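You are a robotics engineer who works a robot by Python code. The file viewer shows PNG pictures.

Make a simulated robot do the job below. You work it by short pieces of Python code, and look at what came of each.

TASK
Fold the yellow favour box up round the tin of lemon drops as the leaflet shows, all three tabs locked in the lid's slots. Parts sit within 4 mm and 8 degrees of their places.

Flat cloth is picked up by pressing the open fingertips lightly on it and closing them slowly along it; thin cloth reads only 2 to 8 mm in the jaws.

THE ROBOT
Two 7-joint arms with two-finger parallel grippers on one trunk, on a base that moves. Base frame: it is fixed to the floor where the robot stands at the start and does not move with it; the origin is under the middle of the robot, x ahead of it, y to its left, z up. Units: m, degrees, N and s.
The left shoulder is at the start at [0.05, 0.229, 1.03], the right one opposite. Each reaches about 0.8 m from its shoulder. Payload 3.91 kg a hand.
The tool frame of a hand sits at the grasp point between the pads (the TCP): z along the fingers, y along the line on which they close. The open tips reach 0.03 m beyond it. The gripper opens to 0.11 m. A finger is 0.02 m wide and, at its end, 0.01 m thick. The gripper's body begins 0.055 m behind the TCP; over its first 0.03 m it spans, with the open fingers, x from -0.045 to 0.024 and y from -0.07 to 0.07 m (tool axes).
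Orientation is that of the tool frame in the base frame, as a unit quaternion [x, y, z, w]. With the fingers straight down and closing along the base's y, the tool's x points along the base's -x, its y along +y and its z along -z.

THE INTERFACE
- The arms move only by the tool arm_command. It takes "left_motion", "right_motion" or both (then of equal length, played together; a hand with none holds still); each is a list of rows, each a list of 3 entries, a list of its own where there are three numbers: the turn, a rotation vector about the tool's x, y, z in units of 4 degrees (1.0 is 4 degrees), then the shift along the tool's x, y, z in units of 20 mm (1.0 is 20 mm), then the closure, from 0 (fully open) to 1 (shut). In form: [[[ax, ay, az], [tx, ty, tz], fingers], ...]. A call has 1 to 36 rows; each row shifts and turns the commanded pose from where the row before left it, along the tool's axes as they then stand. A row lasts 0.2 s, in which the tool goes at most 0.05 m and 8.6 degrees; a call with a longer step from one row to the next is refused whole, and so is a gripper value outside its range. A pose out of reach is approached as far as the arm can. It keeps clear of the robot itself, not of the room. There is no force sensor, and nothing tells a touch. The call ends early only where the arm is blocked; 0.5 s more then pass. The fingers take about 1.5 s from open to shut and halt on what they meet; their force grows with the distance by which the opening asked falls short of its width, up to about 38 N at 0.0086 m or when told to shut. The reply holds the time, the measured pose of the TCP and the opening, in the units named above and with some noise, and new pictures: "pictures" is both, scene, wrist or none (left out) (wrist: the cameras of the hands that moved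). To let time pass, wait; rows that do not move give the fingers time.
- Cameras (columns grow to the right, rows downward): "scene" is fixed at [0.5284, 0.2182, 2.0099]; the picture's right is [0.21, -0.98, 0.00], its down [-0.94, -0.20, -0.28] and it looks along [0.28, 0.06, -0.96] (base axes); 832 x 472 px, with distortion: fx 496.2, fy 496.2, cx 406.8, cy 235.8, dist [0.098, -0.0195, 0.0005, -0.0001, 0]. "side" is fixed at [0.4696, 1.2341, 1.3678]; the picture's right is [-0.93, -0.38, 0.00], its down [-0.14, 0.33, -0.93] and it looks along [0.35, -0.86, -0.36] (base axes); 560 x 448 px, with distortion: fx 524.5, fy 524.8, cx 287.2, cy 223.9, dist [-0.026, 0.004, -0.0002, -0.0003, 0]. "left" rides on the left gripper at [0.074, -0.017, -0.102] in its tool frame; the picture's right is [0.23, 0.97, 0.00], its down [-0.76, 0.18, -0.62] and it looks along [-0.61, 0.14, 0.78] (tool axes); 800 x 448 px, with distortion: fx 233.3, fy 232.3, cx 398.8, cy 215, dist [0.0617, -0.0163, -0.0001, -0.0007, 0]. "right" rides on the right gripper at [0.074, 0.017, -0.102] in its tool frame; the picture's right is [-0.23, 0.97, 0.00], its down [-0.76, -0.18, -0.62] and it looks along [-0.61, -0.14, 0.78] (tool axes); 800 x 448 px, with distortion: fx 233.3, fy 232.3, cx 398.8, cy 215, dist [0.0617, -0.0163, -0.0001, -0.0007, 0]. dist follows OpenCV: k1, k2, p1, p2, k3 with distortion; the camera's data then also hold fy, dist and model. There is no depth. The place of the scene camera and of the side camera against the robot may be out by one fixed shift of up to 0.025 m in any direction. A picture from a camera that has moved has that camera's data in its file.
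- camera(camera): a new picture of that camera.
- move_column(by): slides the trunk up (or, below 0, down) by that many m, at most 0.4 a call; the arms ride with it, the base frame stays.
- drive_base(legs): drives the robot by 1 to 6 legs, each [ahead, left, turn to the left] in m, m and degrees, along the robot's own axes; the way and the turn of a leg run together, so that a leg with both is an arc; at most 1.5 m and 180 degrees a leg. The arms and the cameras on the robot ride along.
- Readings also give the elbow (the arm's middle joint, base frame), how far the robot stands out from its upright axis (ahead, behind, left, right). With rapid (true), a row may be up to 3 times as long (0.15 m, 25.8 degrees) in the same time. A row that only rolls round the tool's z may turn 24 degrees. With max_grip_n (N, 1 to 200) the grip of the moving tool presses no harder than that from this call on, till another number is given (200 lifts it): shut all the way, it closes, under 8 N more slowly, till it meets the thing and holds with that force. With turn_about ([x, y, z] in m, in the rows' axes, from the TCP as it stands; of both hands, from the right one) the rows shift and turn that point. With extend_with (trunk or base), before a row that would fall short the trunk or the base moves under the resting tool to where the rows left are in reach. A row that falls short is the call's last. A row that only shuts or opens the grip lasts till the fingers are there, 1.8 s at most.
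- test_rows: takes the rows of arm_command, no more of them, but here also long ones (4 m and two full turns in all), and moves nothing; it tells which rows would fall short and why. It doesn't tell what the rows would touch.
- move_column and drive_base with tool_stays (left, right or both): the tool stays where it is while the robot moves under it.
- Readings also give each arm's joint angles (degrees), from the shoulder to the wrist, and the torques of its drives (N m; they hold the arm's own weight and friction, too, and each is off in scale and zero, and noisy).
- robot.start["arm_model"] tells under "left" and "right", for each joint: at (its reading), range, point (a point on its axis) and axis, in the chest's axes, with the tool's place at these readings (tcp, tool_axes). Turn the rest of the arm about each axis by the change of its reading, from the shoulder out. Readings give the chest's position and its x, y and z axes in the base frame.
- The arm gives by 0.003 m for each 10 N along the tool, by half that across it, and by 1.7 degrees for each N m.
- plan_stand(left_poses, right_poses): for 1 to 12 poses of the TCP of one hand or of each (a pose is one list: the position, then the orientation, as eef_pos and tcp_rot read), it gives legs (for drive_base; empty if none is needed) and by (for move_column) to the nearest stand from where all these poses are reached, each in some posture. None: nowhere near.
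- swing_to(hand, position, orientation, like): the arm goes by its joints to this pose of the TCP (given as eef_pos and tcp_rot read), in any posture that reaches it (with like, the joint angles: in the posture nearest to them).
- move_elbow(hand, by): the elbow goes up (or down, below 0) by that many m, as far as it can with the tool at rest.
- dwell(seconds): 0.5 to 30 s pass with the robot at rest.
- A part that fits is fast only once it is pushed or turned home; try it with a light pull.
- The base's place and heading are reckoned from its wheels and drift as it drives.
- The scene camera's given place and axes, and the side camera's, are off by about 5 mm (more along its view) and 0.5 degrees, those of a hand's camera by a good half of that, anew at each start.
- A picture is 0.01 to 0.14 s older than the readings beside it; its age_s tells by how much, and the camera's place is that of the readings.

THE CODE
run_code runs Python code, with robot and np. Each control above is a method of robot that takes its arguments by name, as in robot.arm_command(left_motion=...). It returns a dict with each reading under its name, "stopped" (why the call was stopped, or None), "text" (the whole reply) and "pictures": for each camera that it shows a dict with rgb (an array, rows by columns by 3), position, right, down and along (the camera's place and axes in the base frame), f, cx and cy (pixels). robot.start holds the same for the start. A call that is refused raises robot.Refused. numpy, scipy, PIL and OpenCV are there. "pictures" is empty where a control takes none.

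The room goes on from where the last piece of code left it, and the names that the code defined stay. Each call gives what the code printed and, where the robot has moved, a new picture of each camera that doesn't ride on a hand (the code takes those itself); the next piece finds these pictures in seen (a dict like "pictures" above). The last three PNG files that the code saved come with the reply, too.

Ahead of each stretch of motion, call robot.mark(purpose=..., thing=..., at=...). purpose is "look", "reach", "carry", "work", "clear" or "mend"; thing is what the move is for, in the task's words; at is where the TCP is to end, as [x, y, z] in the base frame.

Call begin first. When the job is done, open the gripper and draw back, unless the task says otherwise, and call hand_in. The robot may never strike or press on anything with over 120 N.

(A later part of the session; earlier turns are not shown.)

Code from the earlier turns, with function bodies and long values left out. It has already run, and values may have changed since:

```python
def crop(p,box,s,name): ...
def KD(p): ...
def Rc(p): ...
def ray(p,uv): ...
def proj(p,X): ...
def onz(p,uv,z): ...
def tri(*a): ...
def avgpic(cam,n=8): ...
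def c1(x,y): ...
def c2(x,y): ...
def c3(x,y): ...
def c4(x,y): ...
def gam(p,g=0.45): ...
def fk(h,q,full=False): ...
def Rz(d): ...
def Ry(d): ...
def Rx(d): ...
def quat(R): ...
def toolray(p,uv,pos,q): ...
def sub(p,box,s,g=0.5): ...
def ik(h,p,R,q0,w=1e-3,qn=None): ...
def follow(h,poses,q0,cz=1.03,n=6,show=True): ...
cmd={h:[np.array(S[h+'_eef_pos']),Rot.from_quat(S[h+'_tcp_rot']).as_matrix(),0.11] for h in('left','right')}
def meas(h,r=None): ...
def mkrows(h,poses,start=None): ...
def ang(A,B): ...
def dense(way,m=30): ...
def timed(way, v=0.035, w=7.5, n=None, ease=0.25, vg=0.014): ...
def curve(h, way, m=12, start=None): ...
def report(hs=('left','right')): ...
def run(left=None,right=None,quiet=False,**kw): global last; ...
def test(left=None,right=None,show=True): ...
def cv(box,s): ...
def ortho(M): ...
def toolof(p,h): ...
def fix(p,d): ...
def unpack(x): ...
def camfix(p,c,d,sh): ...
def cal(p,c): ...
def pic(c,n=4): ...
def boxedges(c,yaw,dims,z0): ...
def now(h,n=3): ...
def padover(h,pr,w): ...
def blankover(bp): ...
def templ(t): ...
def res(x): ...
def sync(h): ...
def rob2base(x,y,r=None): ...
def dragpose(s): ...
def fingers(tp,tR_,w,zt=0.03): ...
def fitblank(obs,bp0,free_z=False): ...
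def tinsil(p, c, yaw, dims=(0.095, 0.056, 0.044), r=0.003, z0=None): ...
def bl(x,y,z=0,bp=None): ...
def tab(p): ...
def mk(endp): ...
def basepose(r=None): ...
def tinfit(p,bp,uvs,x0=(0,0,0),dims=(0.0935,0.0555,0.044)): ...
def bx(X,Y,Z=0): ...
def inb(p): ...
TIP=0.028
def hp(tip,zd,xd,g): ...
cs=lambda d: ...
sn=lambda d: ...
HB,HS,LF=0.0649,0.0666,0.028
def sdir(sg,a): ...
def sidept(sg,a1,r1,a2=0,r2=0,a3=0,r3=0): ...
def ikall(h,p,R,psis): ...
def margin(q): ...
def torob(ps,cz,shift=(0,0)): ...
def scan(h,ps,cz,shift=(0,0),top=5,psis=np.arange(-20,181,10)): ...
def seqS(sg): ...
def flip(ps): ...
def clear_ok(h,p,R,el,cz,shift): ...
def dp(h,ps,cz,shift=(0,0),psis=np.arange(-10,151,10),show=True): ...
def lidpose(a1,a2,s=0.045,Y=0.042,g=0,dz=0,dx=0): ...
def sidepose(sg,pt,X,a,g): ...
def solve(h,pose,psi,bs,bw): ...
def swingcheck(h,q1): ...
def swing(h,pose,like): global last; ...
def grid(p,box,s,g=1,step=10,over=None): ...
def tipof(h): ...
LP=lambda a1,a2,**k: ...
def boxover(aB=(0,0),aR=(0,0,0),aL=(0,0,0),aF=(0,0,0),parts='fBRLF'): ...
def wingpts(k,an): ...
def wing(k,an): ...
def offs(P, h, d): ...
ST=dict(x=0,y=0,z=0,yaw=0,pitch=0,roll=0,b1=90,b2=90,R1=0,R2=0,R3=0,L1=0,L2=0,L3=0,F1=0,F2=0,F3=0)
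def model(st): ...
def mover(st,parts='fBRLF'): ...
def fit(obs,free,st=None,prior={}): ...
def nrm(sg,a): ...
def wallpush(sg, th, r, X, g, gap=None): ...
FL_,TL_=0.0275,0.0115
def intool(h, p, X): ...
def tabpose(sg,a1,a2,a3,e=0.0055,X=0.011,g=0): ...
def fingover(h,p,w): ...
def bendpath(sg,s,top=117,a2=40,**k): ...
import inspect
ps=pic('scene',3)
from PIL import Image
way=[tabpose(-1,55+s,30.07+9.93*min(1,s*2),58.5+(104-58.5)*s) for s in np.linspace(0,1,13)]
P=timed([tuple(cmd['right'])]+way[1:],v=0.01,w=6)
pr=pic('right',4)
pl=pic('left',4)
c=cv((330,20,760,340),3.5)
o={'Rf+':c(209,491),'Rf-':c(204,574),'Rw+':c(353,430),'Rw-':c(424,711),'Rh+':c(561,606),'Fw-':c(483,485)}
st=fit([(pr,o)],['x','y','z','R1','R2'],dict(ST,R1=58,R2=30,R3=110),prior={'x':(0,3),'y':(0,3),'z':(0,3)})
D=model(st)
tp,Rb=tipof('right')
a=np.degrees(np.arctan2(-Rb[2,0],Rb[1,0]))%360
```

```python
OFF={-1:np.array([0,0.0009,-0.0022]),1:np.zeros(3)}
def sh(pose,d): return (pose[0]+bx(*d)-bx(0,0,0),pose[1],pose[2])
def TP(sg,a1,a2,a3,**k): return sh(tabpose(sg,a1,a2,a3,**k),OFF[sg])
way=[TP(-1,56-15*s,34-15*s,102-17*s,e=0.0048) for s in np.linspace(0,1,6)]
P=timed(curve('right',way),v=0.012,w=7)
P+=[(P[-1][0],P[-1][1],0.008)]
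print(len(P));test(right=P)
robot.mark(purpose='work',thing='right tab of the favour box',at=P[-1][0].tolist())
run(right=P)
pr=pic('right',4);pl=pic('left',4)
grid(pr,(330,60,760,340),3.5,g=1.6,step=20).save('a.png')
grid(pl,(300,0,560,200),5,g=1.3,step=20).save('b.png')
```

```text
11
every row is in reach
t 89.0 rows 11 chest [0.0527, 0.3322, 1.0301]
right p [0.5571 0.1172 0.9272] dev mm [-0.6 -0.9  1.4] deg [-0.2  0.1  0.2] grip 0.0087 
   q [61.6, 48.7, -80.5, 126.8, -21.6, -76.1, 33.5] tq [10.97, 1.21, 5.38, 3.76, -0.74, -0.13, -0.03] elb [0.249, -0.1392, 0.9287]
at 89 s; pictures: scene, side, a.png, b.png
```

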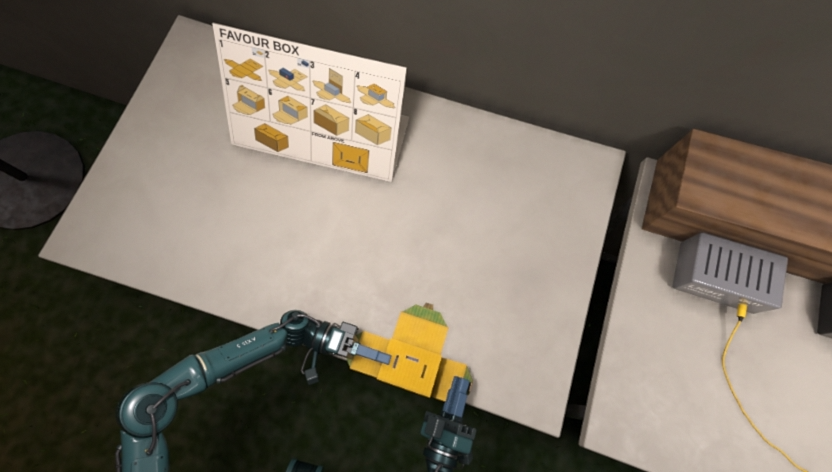

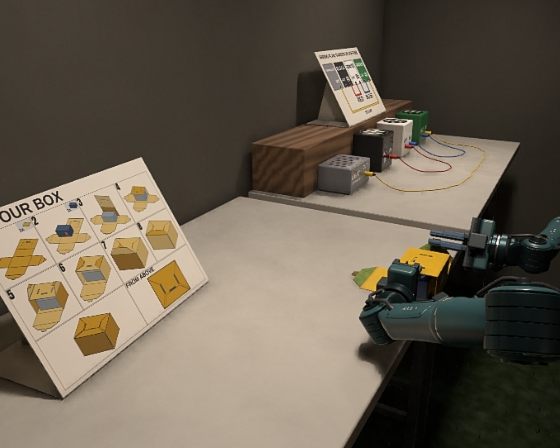

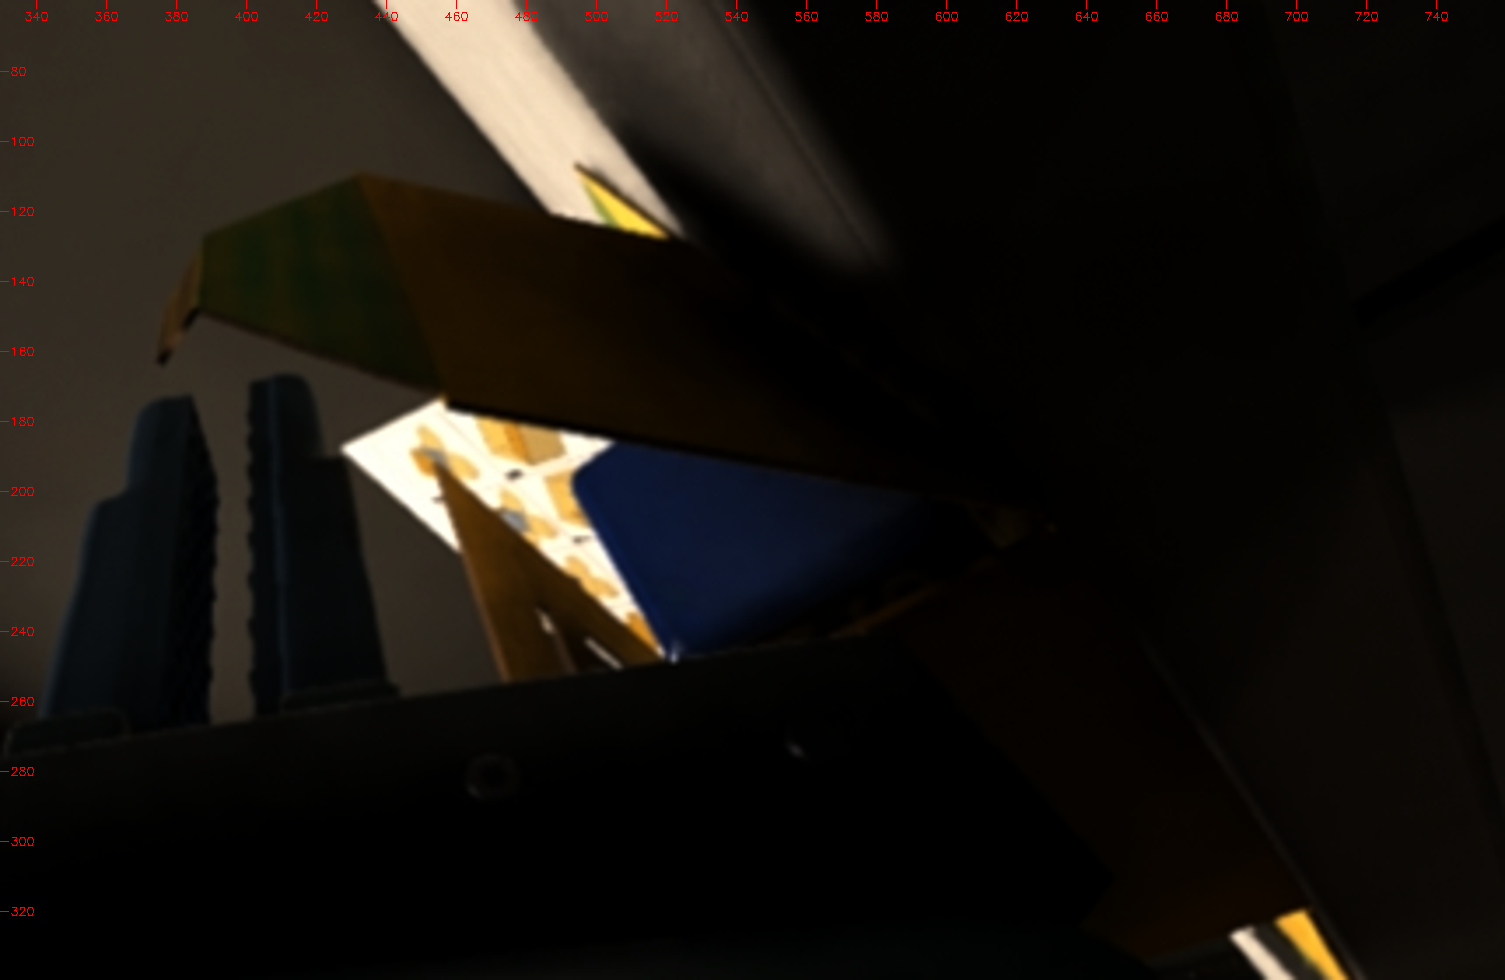

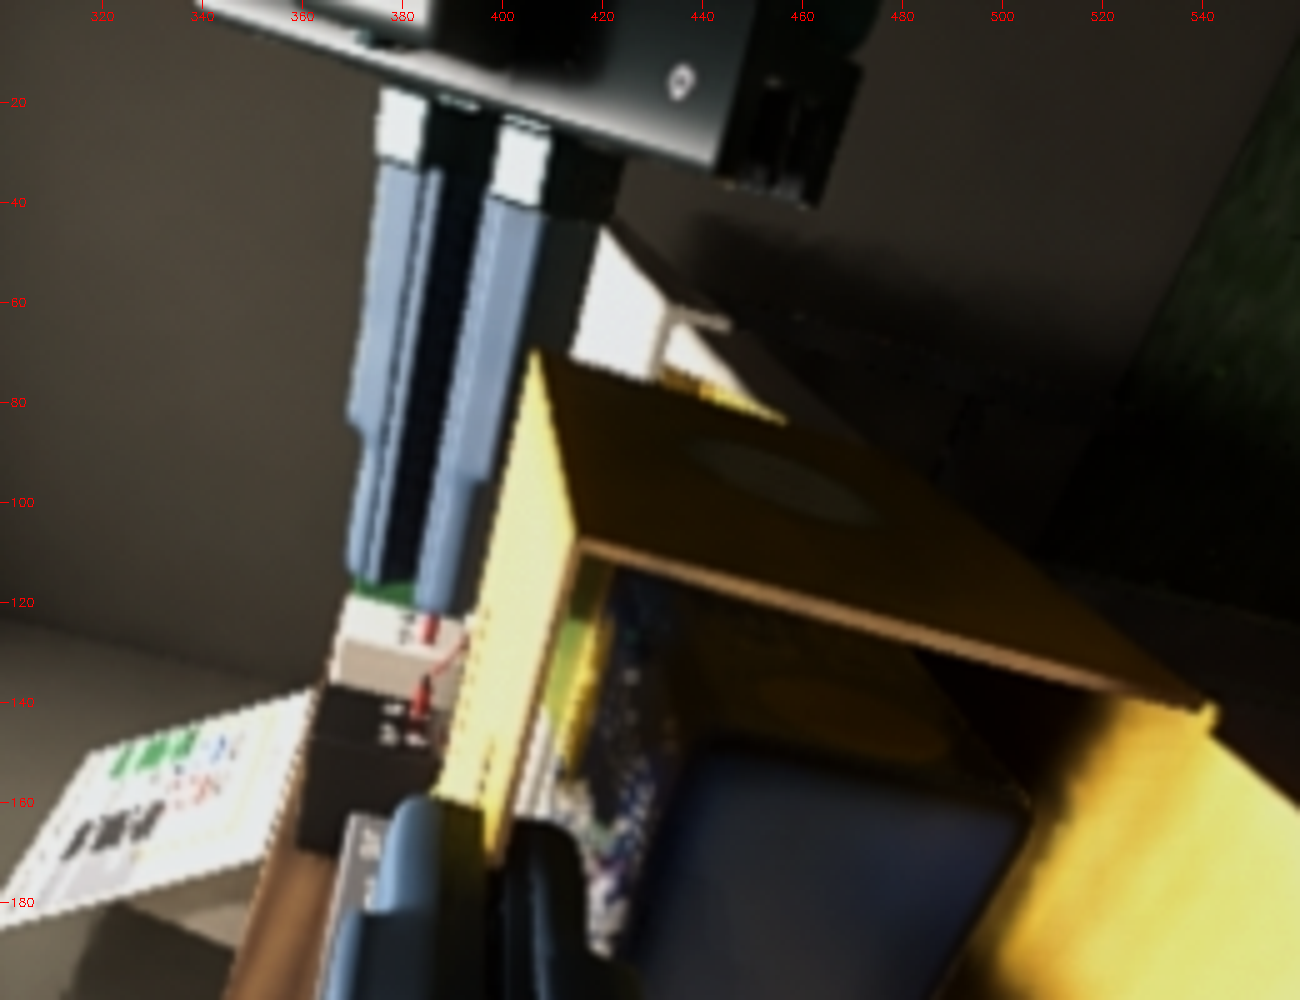

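```python
pr=pic('right',8)
def gam(p,gm=0.55,k=1.0):
    q=dict(p);q['rgb']=np.clip(255*k*(np.asarray(p['rgb'],float)/255)**gm,0,255);return q
grid(gam(pr,0.55,1.3),(360,95,500,205),10,step=10).save('a.png')
grid(gam(pr,0.45,1.5),(480,90,740,345),5,step=20).save('b.png')
```

```text
Traceback (most recent call last):
  File "code66", line 5, in <module>
    grid(gam(pr,0.55,1.3),(360,95,500,205),10,step=10).save('a.png')
    ~~~~^^^^^^^^^^^^^^^^^^^^^^^^^^^^^^^^^^^^^^^^^^^^^^
  File "code45", line 6, in grid
    im=np.array(sub(p,box,s,g)).copy()
                ~~~^^^^^^^^^^^
  File "code7", line 4, in sub
    im=Image.fromarray(a).crop(box); return im.resize((int(im.width*s),int(im.height*s)),Image.BICUBIC)
       ~~~~~~~~~~~~~~~^^^
TypeError: Cannot handle this data type: (1, 1, 3), <f8
at 89 s; pictures: none, as the robot has not moved
```

```python
def gam(p,gm=0.55,k=1.0):
    q=dict(p);q['rgb']=np.clip(255*k*(np.asarray(p['rgb'],float)/255)**gm,0,255).astype(np.uint8);return q
grid(gam(pr,0.55,1.5),(360,95,500,205),10,step=10).save('a.png')
grid(gam(pr,0.45,1.7),(480,90,740,345),5,step=20).save('b.png')
```

```text
at 89 s; pictures: a.png, b.png
```

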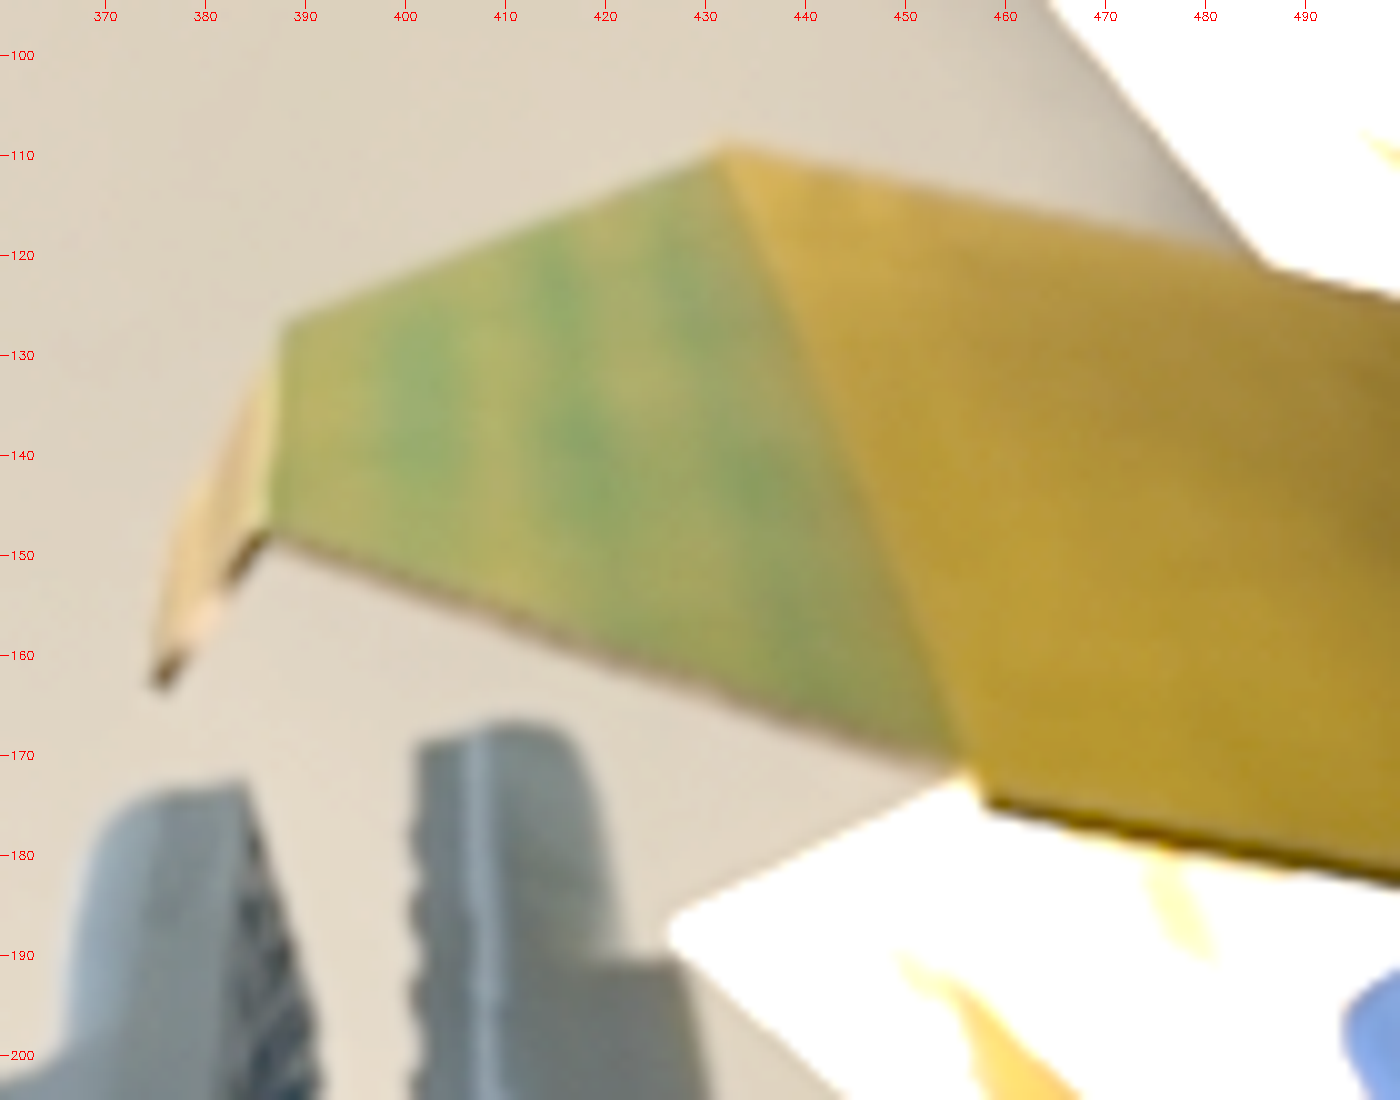

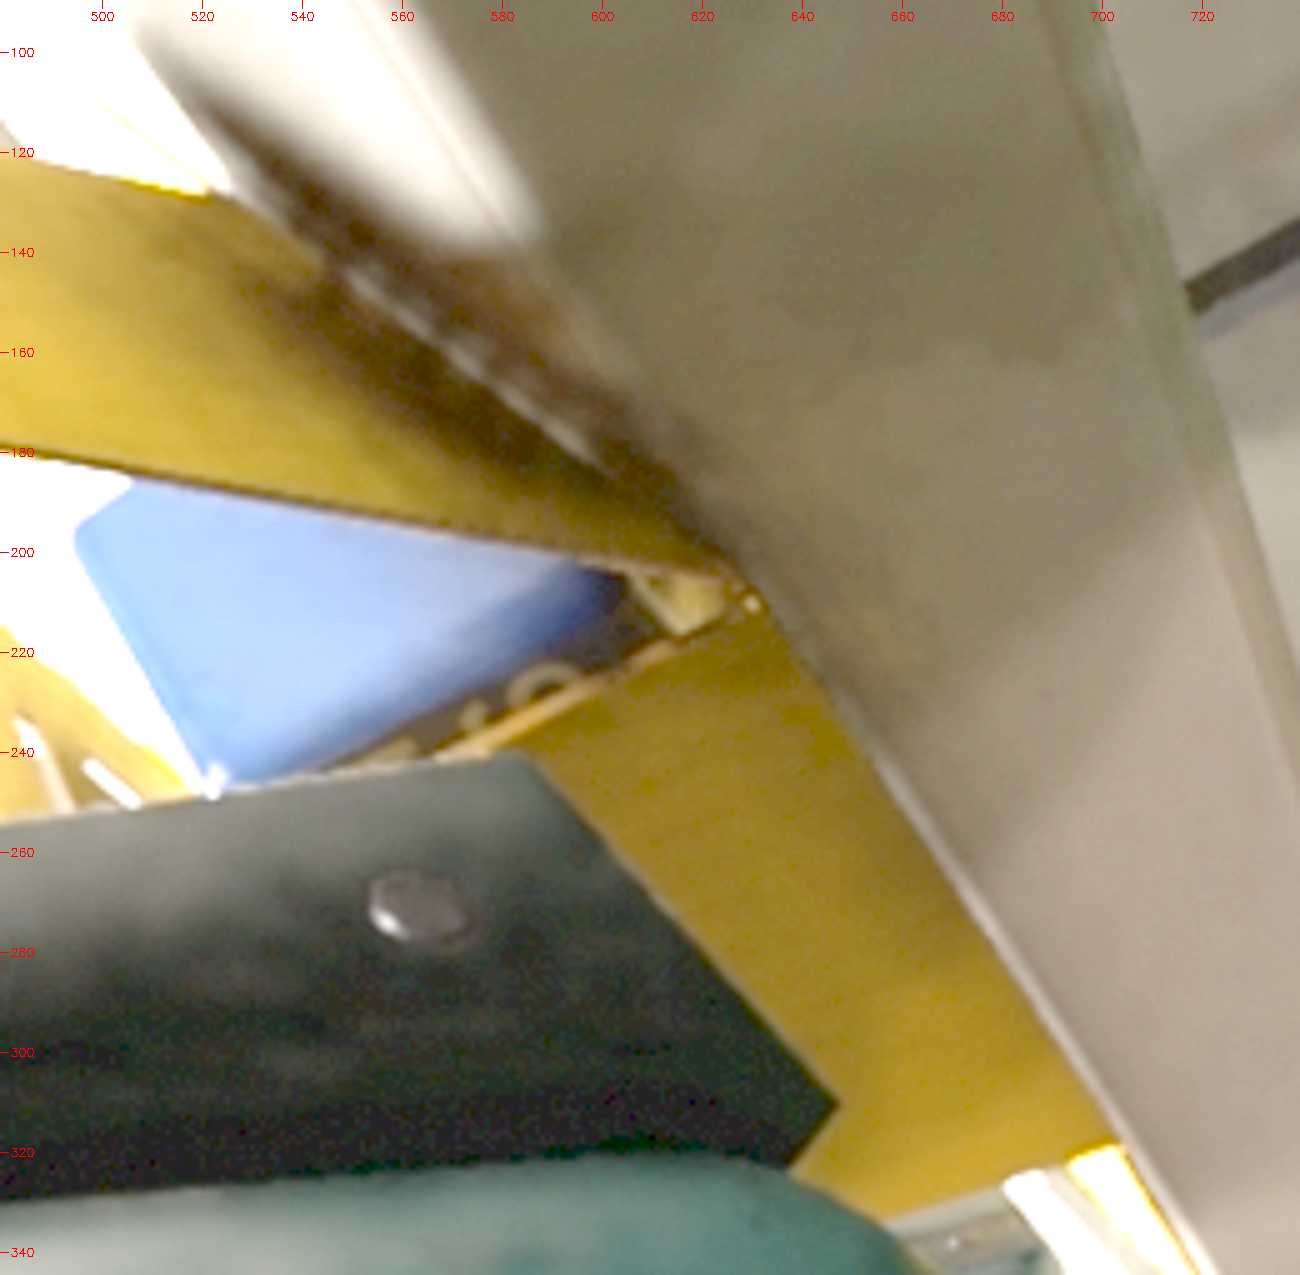

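```python
c=cv((360,95,500,205),10);c2=cv((480,90,740,345),5);c3=cv((330,60,760,340),3.5)
o={'Rf+':c(282,322),'Rf-':c(270,530),'Rw+':c(722,142),'Rw-':c(988,802),'Rt-':c(162,686),'Rt+':c(180,500),'Rh+':c2(233,197),'cbr':c2(757,600),'Bhl':c2(1120,1148),'Fw-':c3(575,163),'Ber':c3(432,455)}
st=fit([(pr,o)],['x','y','z','R1','R2','R3','yaw'],dict(ST,R1=30,R2=20,R3=70),prior={'x':(0,3),'y':(0,3),'z':(0,3),'yaw':(0,1)})
D=model(st)
for k in ['Rf+','Rf-','Rt+','Rt-','Rw+','Rw-']: print(k,intool('right',pr,D[k]).round(1),(proj(pr,[D[k]])[0]-o[k]).round(1))
grid(gam(pr,0.55,1.5),(360,95,500,205),10,step=10,over=mover(st,'RFB')).save('a.png')
grid(gam(pr,0.45,1.5),(420,90,740,345),4,step=20,over=mover(st,'fRFB')).save('b.png')
```

```text
rms 0.95 x=-1.3±0.2 y=-2.2±0.2 z=-2.2±0.1 R1=30.2±0.3 R2=15.3±0.8 R3=56.2±1.9 yaw=-0.2±0.1
Rf+ [34.2  3.3 31.1] [-0.1 -0.7]
Rf- [34.1  3.4  2.1] [-0.9 -0.4]
Rt+ [25.8 -4.6 25.7] [-0.1  2.8]
Rt- [25.7 -4.5  7.5] [-0.6 -1.3]
Rw+ [29.6 30.2 60.3] [ 0.1 -0.3]
Rw- [ 29.3  30.7 -26.7] [1.2 0.3]
at 89 s; pictures: a.png, b.png
```

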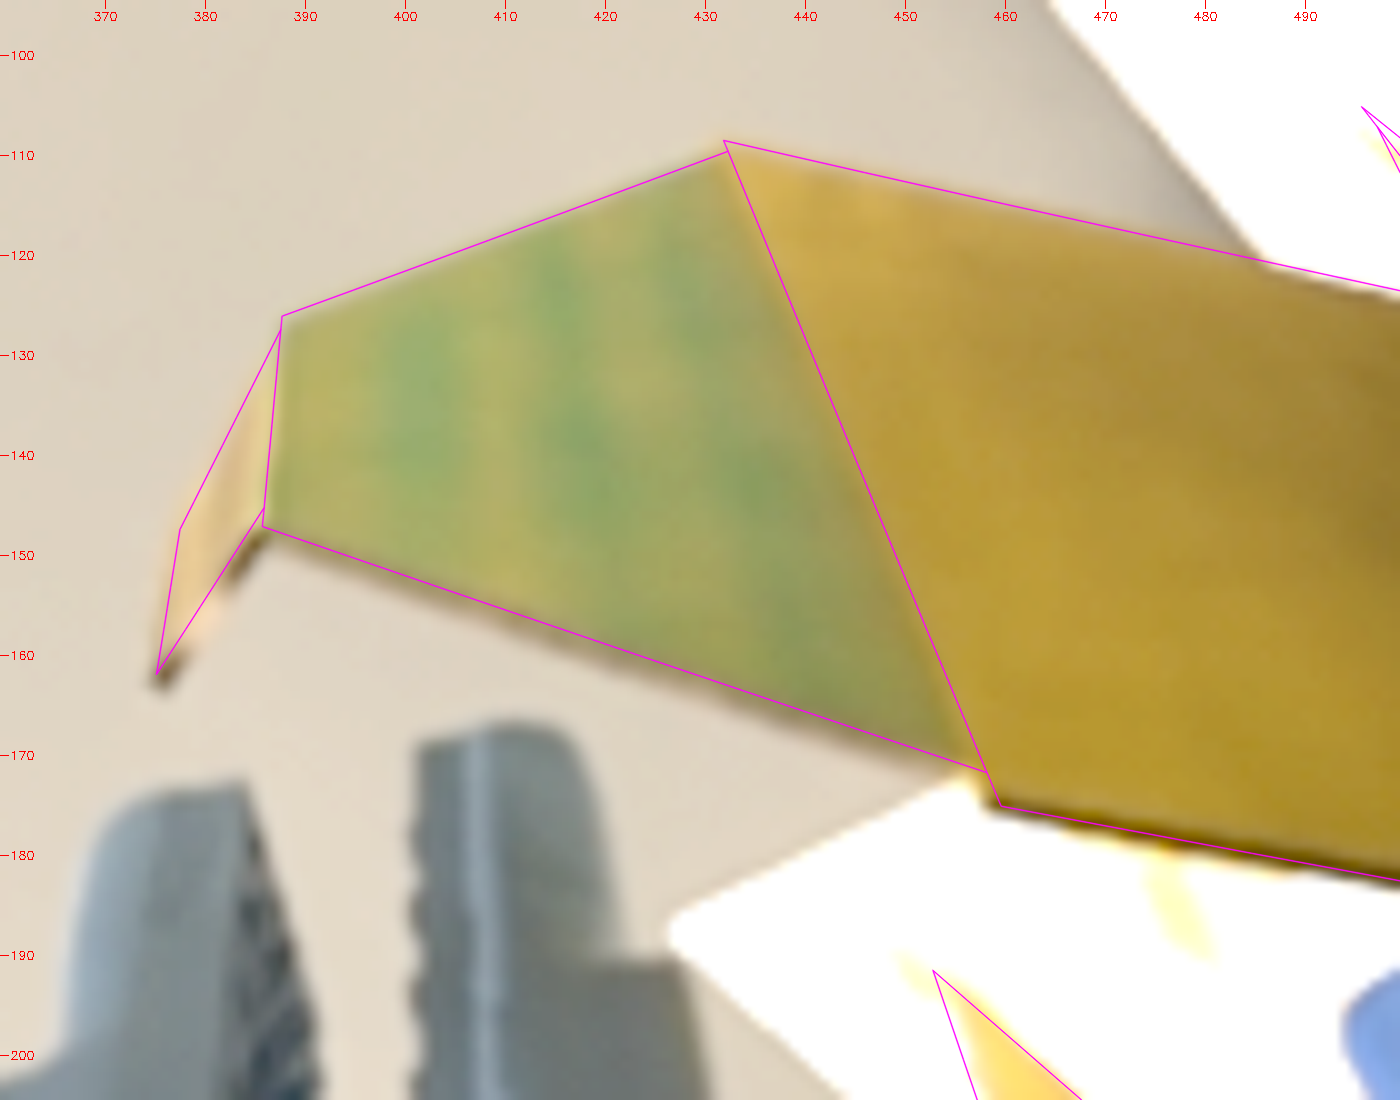

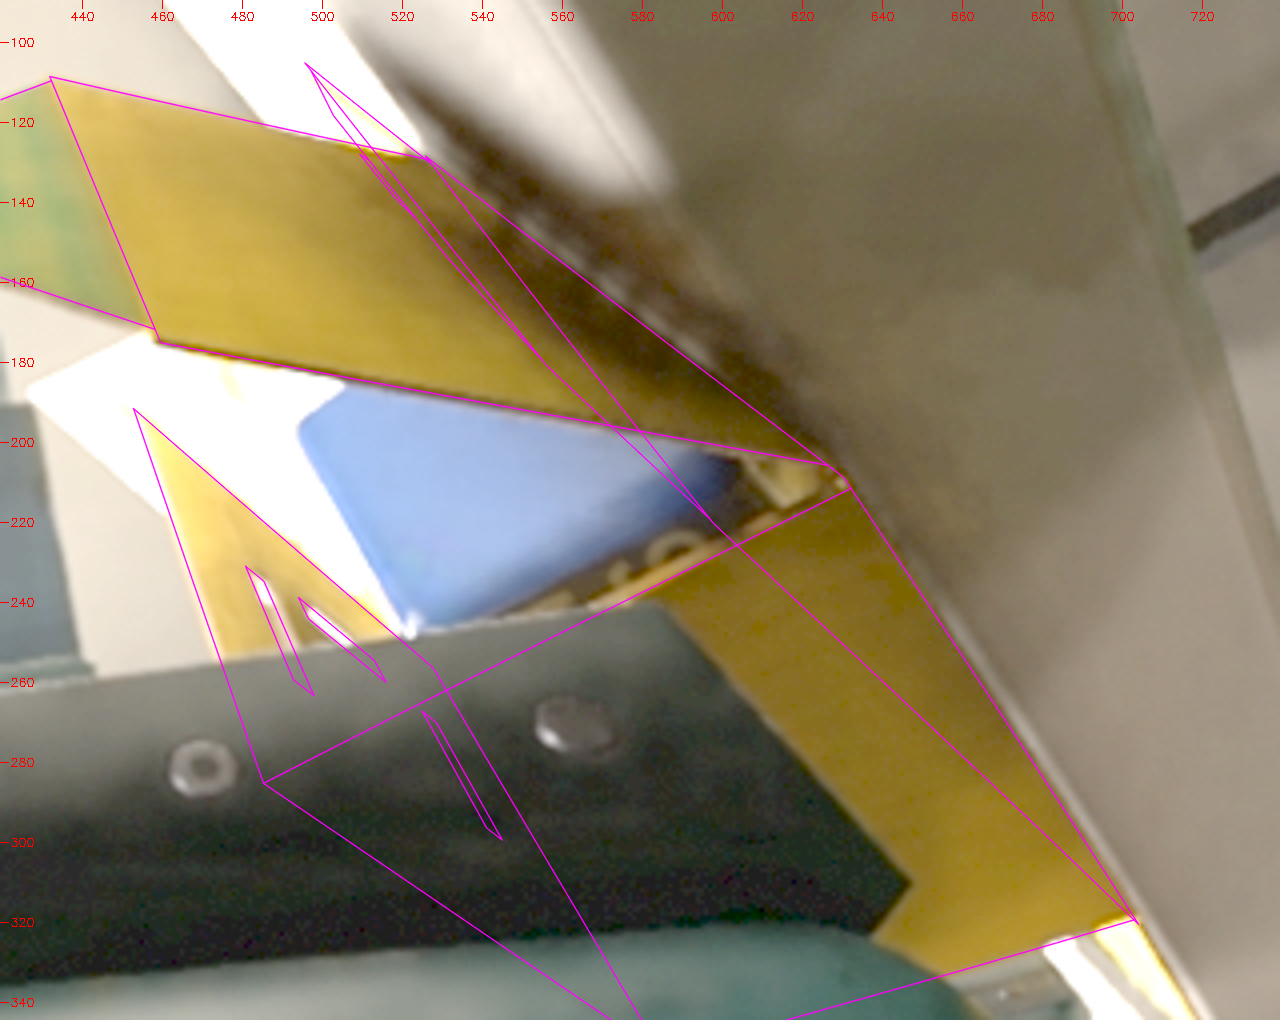

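```python
def cmdtip(h):
    p,R,g=cmd[h];return inb(p+TIP*R[:,2])*1000
def intocmd(h,v): # tool-frame mm -> box frame mm by the commanded pose
    p,R,g=cmd[h];return inb(p+R@np.array(v)/1000)*1000
print('tab tip by cmd',intocmd('right',[25.8,-4.5,16.6]).round(1),'nominal',(sidept(-1,30.2,HS,15.3,FL_,56.2,TL_)*1000).round(1),'hand',cmdtip('right').round(1))
OFF[-1]=np.array([0,-0.0008,-0.0018])
def tippose(sg,an,phi,back=0,sl=0.004,X=0.011,g=0):
    a=180+phi;t=sidept(sg,an[0],HS,an[1],FL_,an[2],TL_)
    return sh(sidepose(sg,t-(0.0106+back)*sdir(sg,a)+sl*sdir(sg,a-90),X,a,g),OFF[sg])
TS=[((30.2,15.3,56),48),((20,18,66),48),((10,20,77),46),((2,20,88),45),((0,10,103),47),((0,2,120),57),((0,0,138),73),((0,0,152),90)]
for an,ph in TS:
    p=tippose(-1,an,ph);t=inb(p[0]+TIP*p[1][:,2]);a=180+ph
    print(an,(t*1000).round(1),'lowest',round(1000*(t+0.01*sdir(-1,a)-0.015*sdir(-1,a-90))[2]+2.3,1))
w0=[sidepose(-1,np.array([0,-0.124,0.085]),0.011,185,0.003),tippose(-1,TS[0][0],42,back=0.008)]
P1=timed(curve('right',w0+[tippose(-1,*TS[0])]),v=0.012,w=8)
P2=timed(curve('right',[tippose(-1,*x) for x in TS[1:5]],start=P1[-1]),v=0.009,w=6)
P3=timed(curve('right',[tippose(-1,*x) for x in TS[5:]],start=P2[-1]),v=0.004,w=7)
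print(len(P1),len(P2),len(P3));r=test(right=P1+P2+P3)
T=sidept(-1,30.2,HS,15.3,FL_,56.2,TL_)+OFF[-1]
for p,R,g in P1:
    v=(bx(*T)-p)@R*1000;print(v.round(1),round(g,4),end=' | ')
```

```text
tab tip by cmd [  -0.4 -135.4   62.7] nominal [   0.  -135.2   64.4] hand [  11.  -111.7   73.8]
(30.2, 15.3, 56) [  11.  -140.2   73.1] lowest 58.0
(20, 18, 66) [  11.  -147.1   59.6] lowest 44.5
(10, 20, 77) [  11.  -152.    44.9] lowest 29.6
(2, 20, 88) [  11.  -154.3   32. ] lowest 16.6
(0, 10, 103) [  11. -155.   24.] lowest 8.8
(0, 2, 120) [  11.  -151.9   20. ] lowest 5.7
(0, 0, 138) [  11.  -146.3   17.2] lowest 5.6
(0, 0, 152) [  11.  -141.4   14.2] lowest 6.5
13 8 9
every row is in reach
[26.7 -3.2 17. ] 0.0078 | [27.2  1.5 17. ] 0.0072 | [26.2  8.6 17. ] 0.0063 | [22.9 15.2 17. ] 0.0053 | [17.9 20.1 17. ] 0.0043 | [11.8 23.  17. ] 0.0033 | [ 4.4 23.5 17. ] 0.0025 | [-4.5 21.1 17. ] 0.0019 | [-12.6  15.9  17. ] 0.0012 | [-17.8   9.4  17. ] 0.0006 | [-18.5   3.8  17. ] 0.0 | [-12.8   3.6  17. ] 0.0 | [-10.6   4.   17. ] 0.0 |
at 89 s; pictures: scene, side
```

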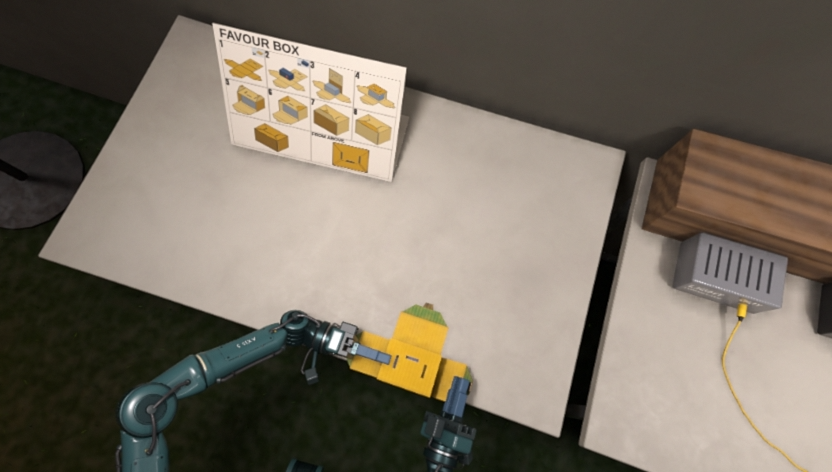

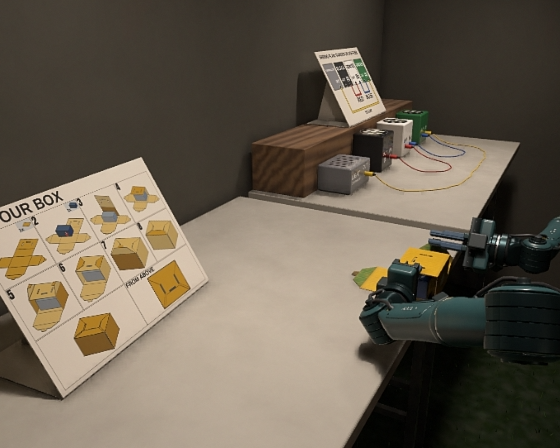

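```python
w0=[sidepose(-1,np.array([0,-0.125,0.088]),0.011,185,0.002),tippose(-1,TS[0][0],42,back=0.010)]
P1=timed(curve('right',w0+[tippose(-1,*x) for x in TS[:5]]),v=0.010,w=8)
print(len(P1))
robot.mark(purpose='work',thing='right tab of the favour box',at=P1[-1][0].tolist())
run(right=P1)
pr=pic('right',4);pl=pic('left',4)
st=dict(ST,x=-1.3,y=-1.5,z=-2,R1=0,R2=10,R3=103)
grid(gam(pr,0.7,1.1),(250,60,600,300),4,step=20).save('a.png')
grid(gam(pr,0.7,1.1),(250,60,600,300),4,step=20,over=mover(st,'RfB')).save('b.png')
```

```text
18
t 92.9 rows 18 chest [0.0528, 0.3318, 1.0283]
right p [0.5526 0.074  0.8762] dev mm [-0.7 -1.   0.2] deg [ 0.1  0.2 -0. ] grip 0.0001 
   q [74.2, 55.1, -104.3, 123.7, -28.4, -74.0, -29.3] tq [9.77, 0.77, 5.24, 3.19, -0.77, -0.32, 0.04] elb [0.2381, -0.162, 0.9699]
at 93 s; pictures: scene, side, a.png, b.png
```

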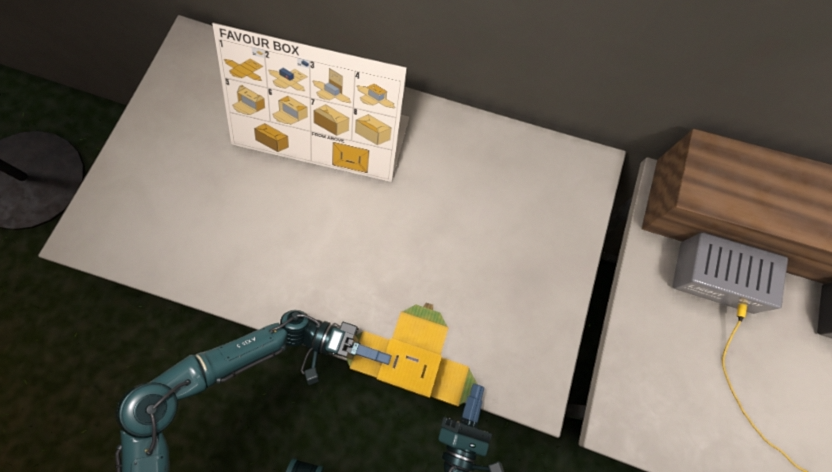

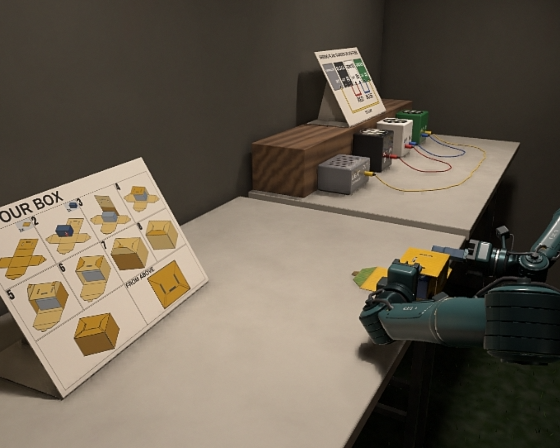

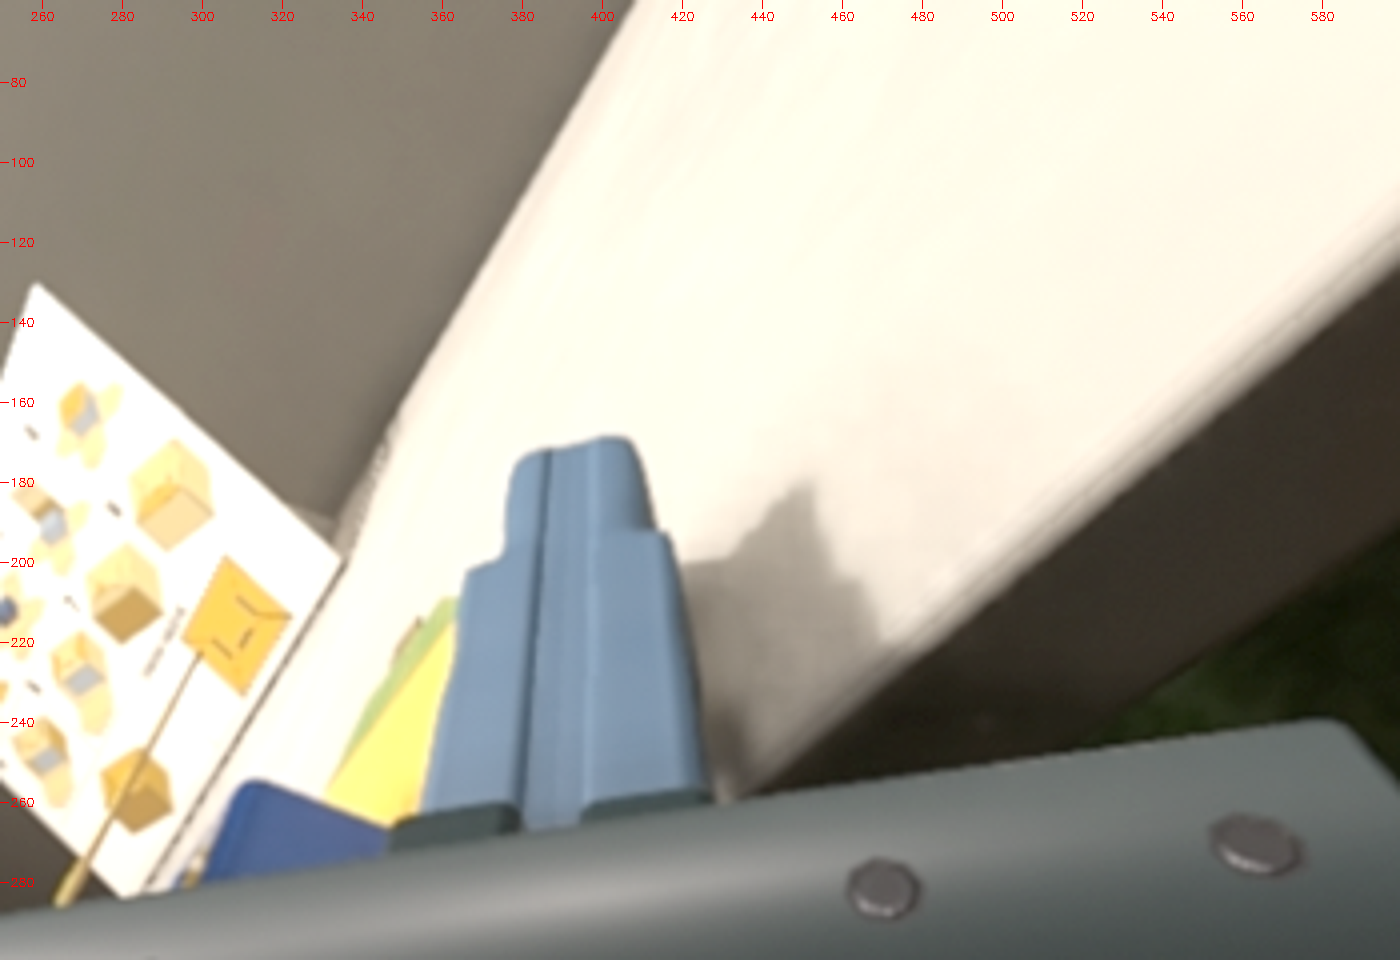

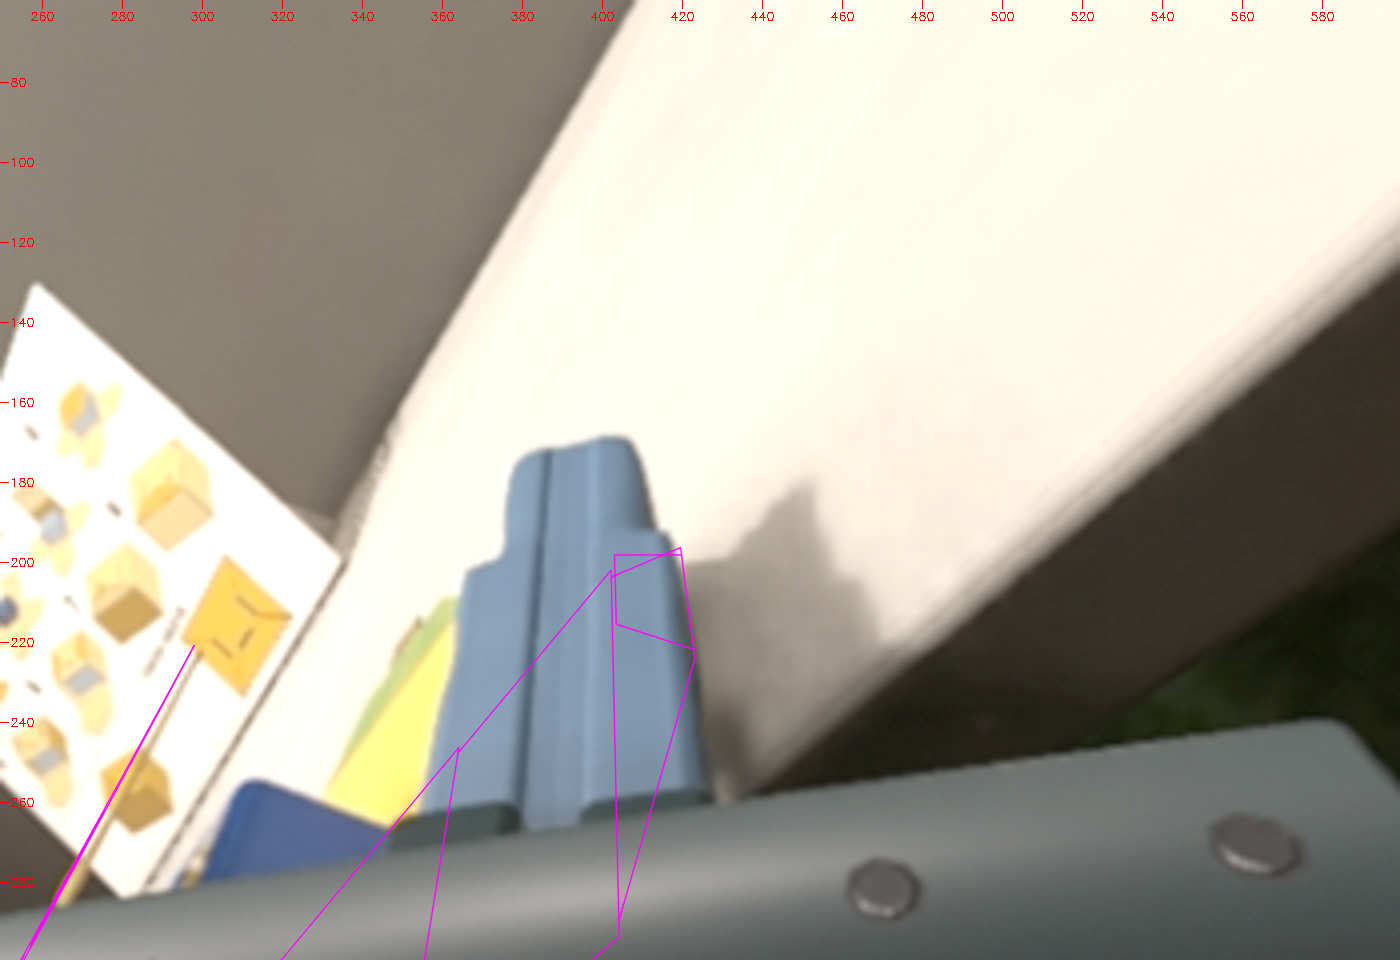

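```python
ps=pic('scene',8)
grid(ps,(400,335,510,435),10,step=10).save('a.png')
grid(ps,(400,335,510,435),10,step=10,over=mover(st,'RfB')).save('b.png')
grid(gam(pl,0.7,1.1),(360,20,560,220),5,step=20,over=mover(st,'R')).save('c.png')
```

```text
at 93 s; pictures: a.png, b.png, c.png
```

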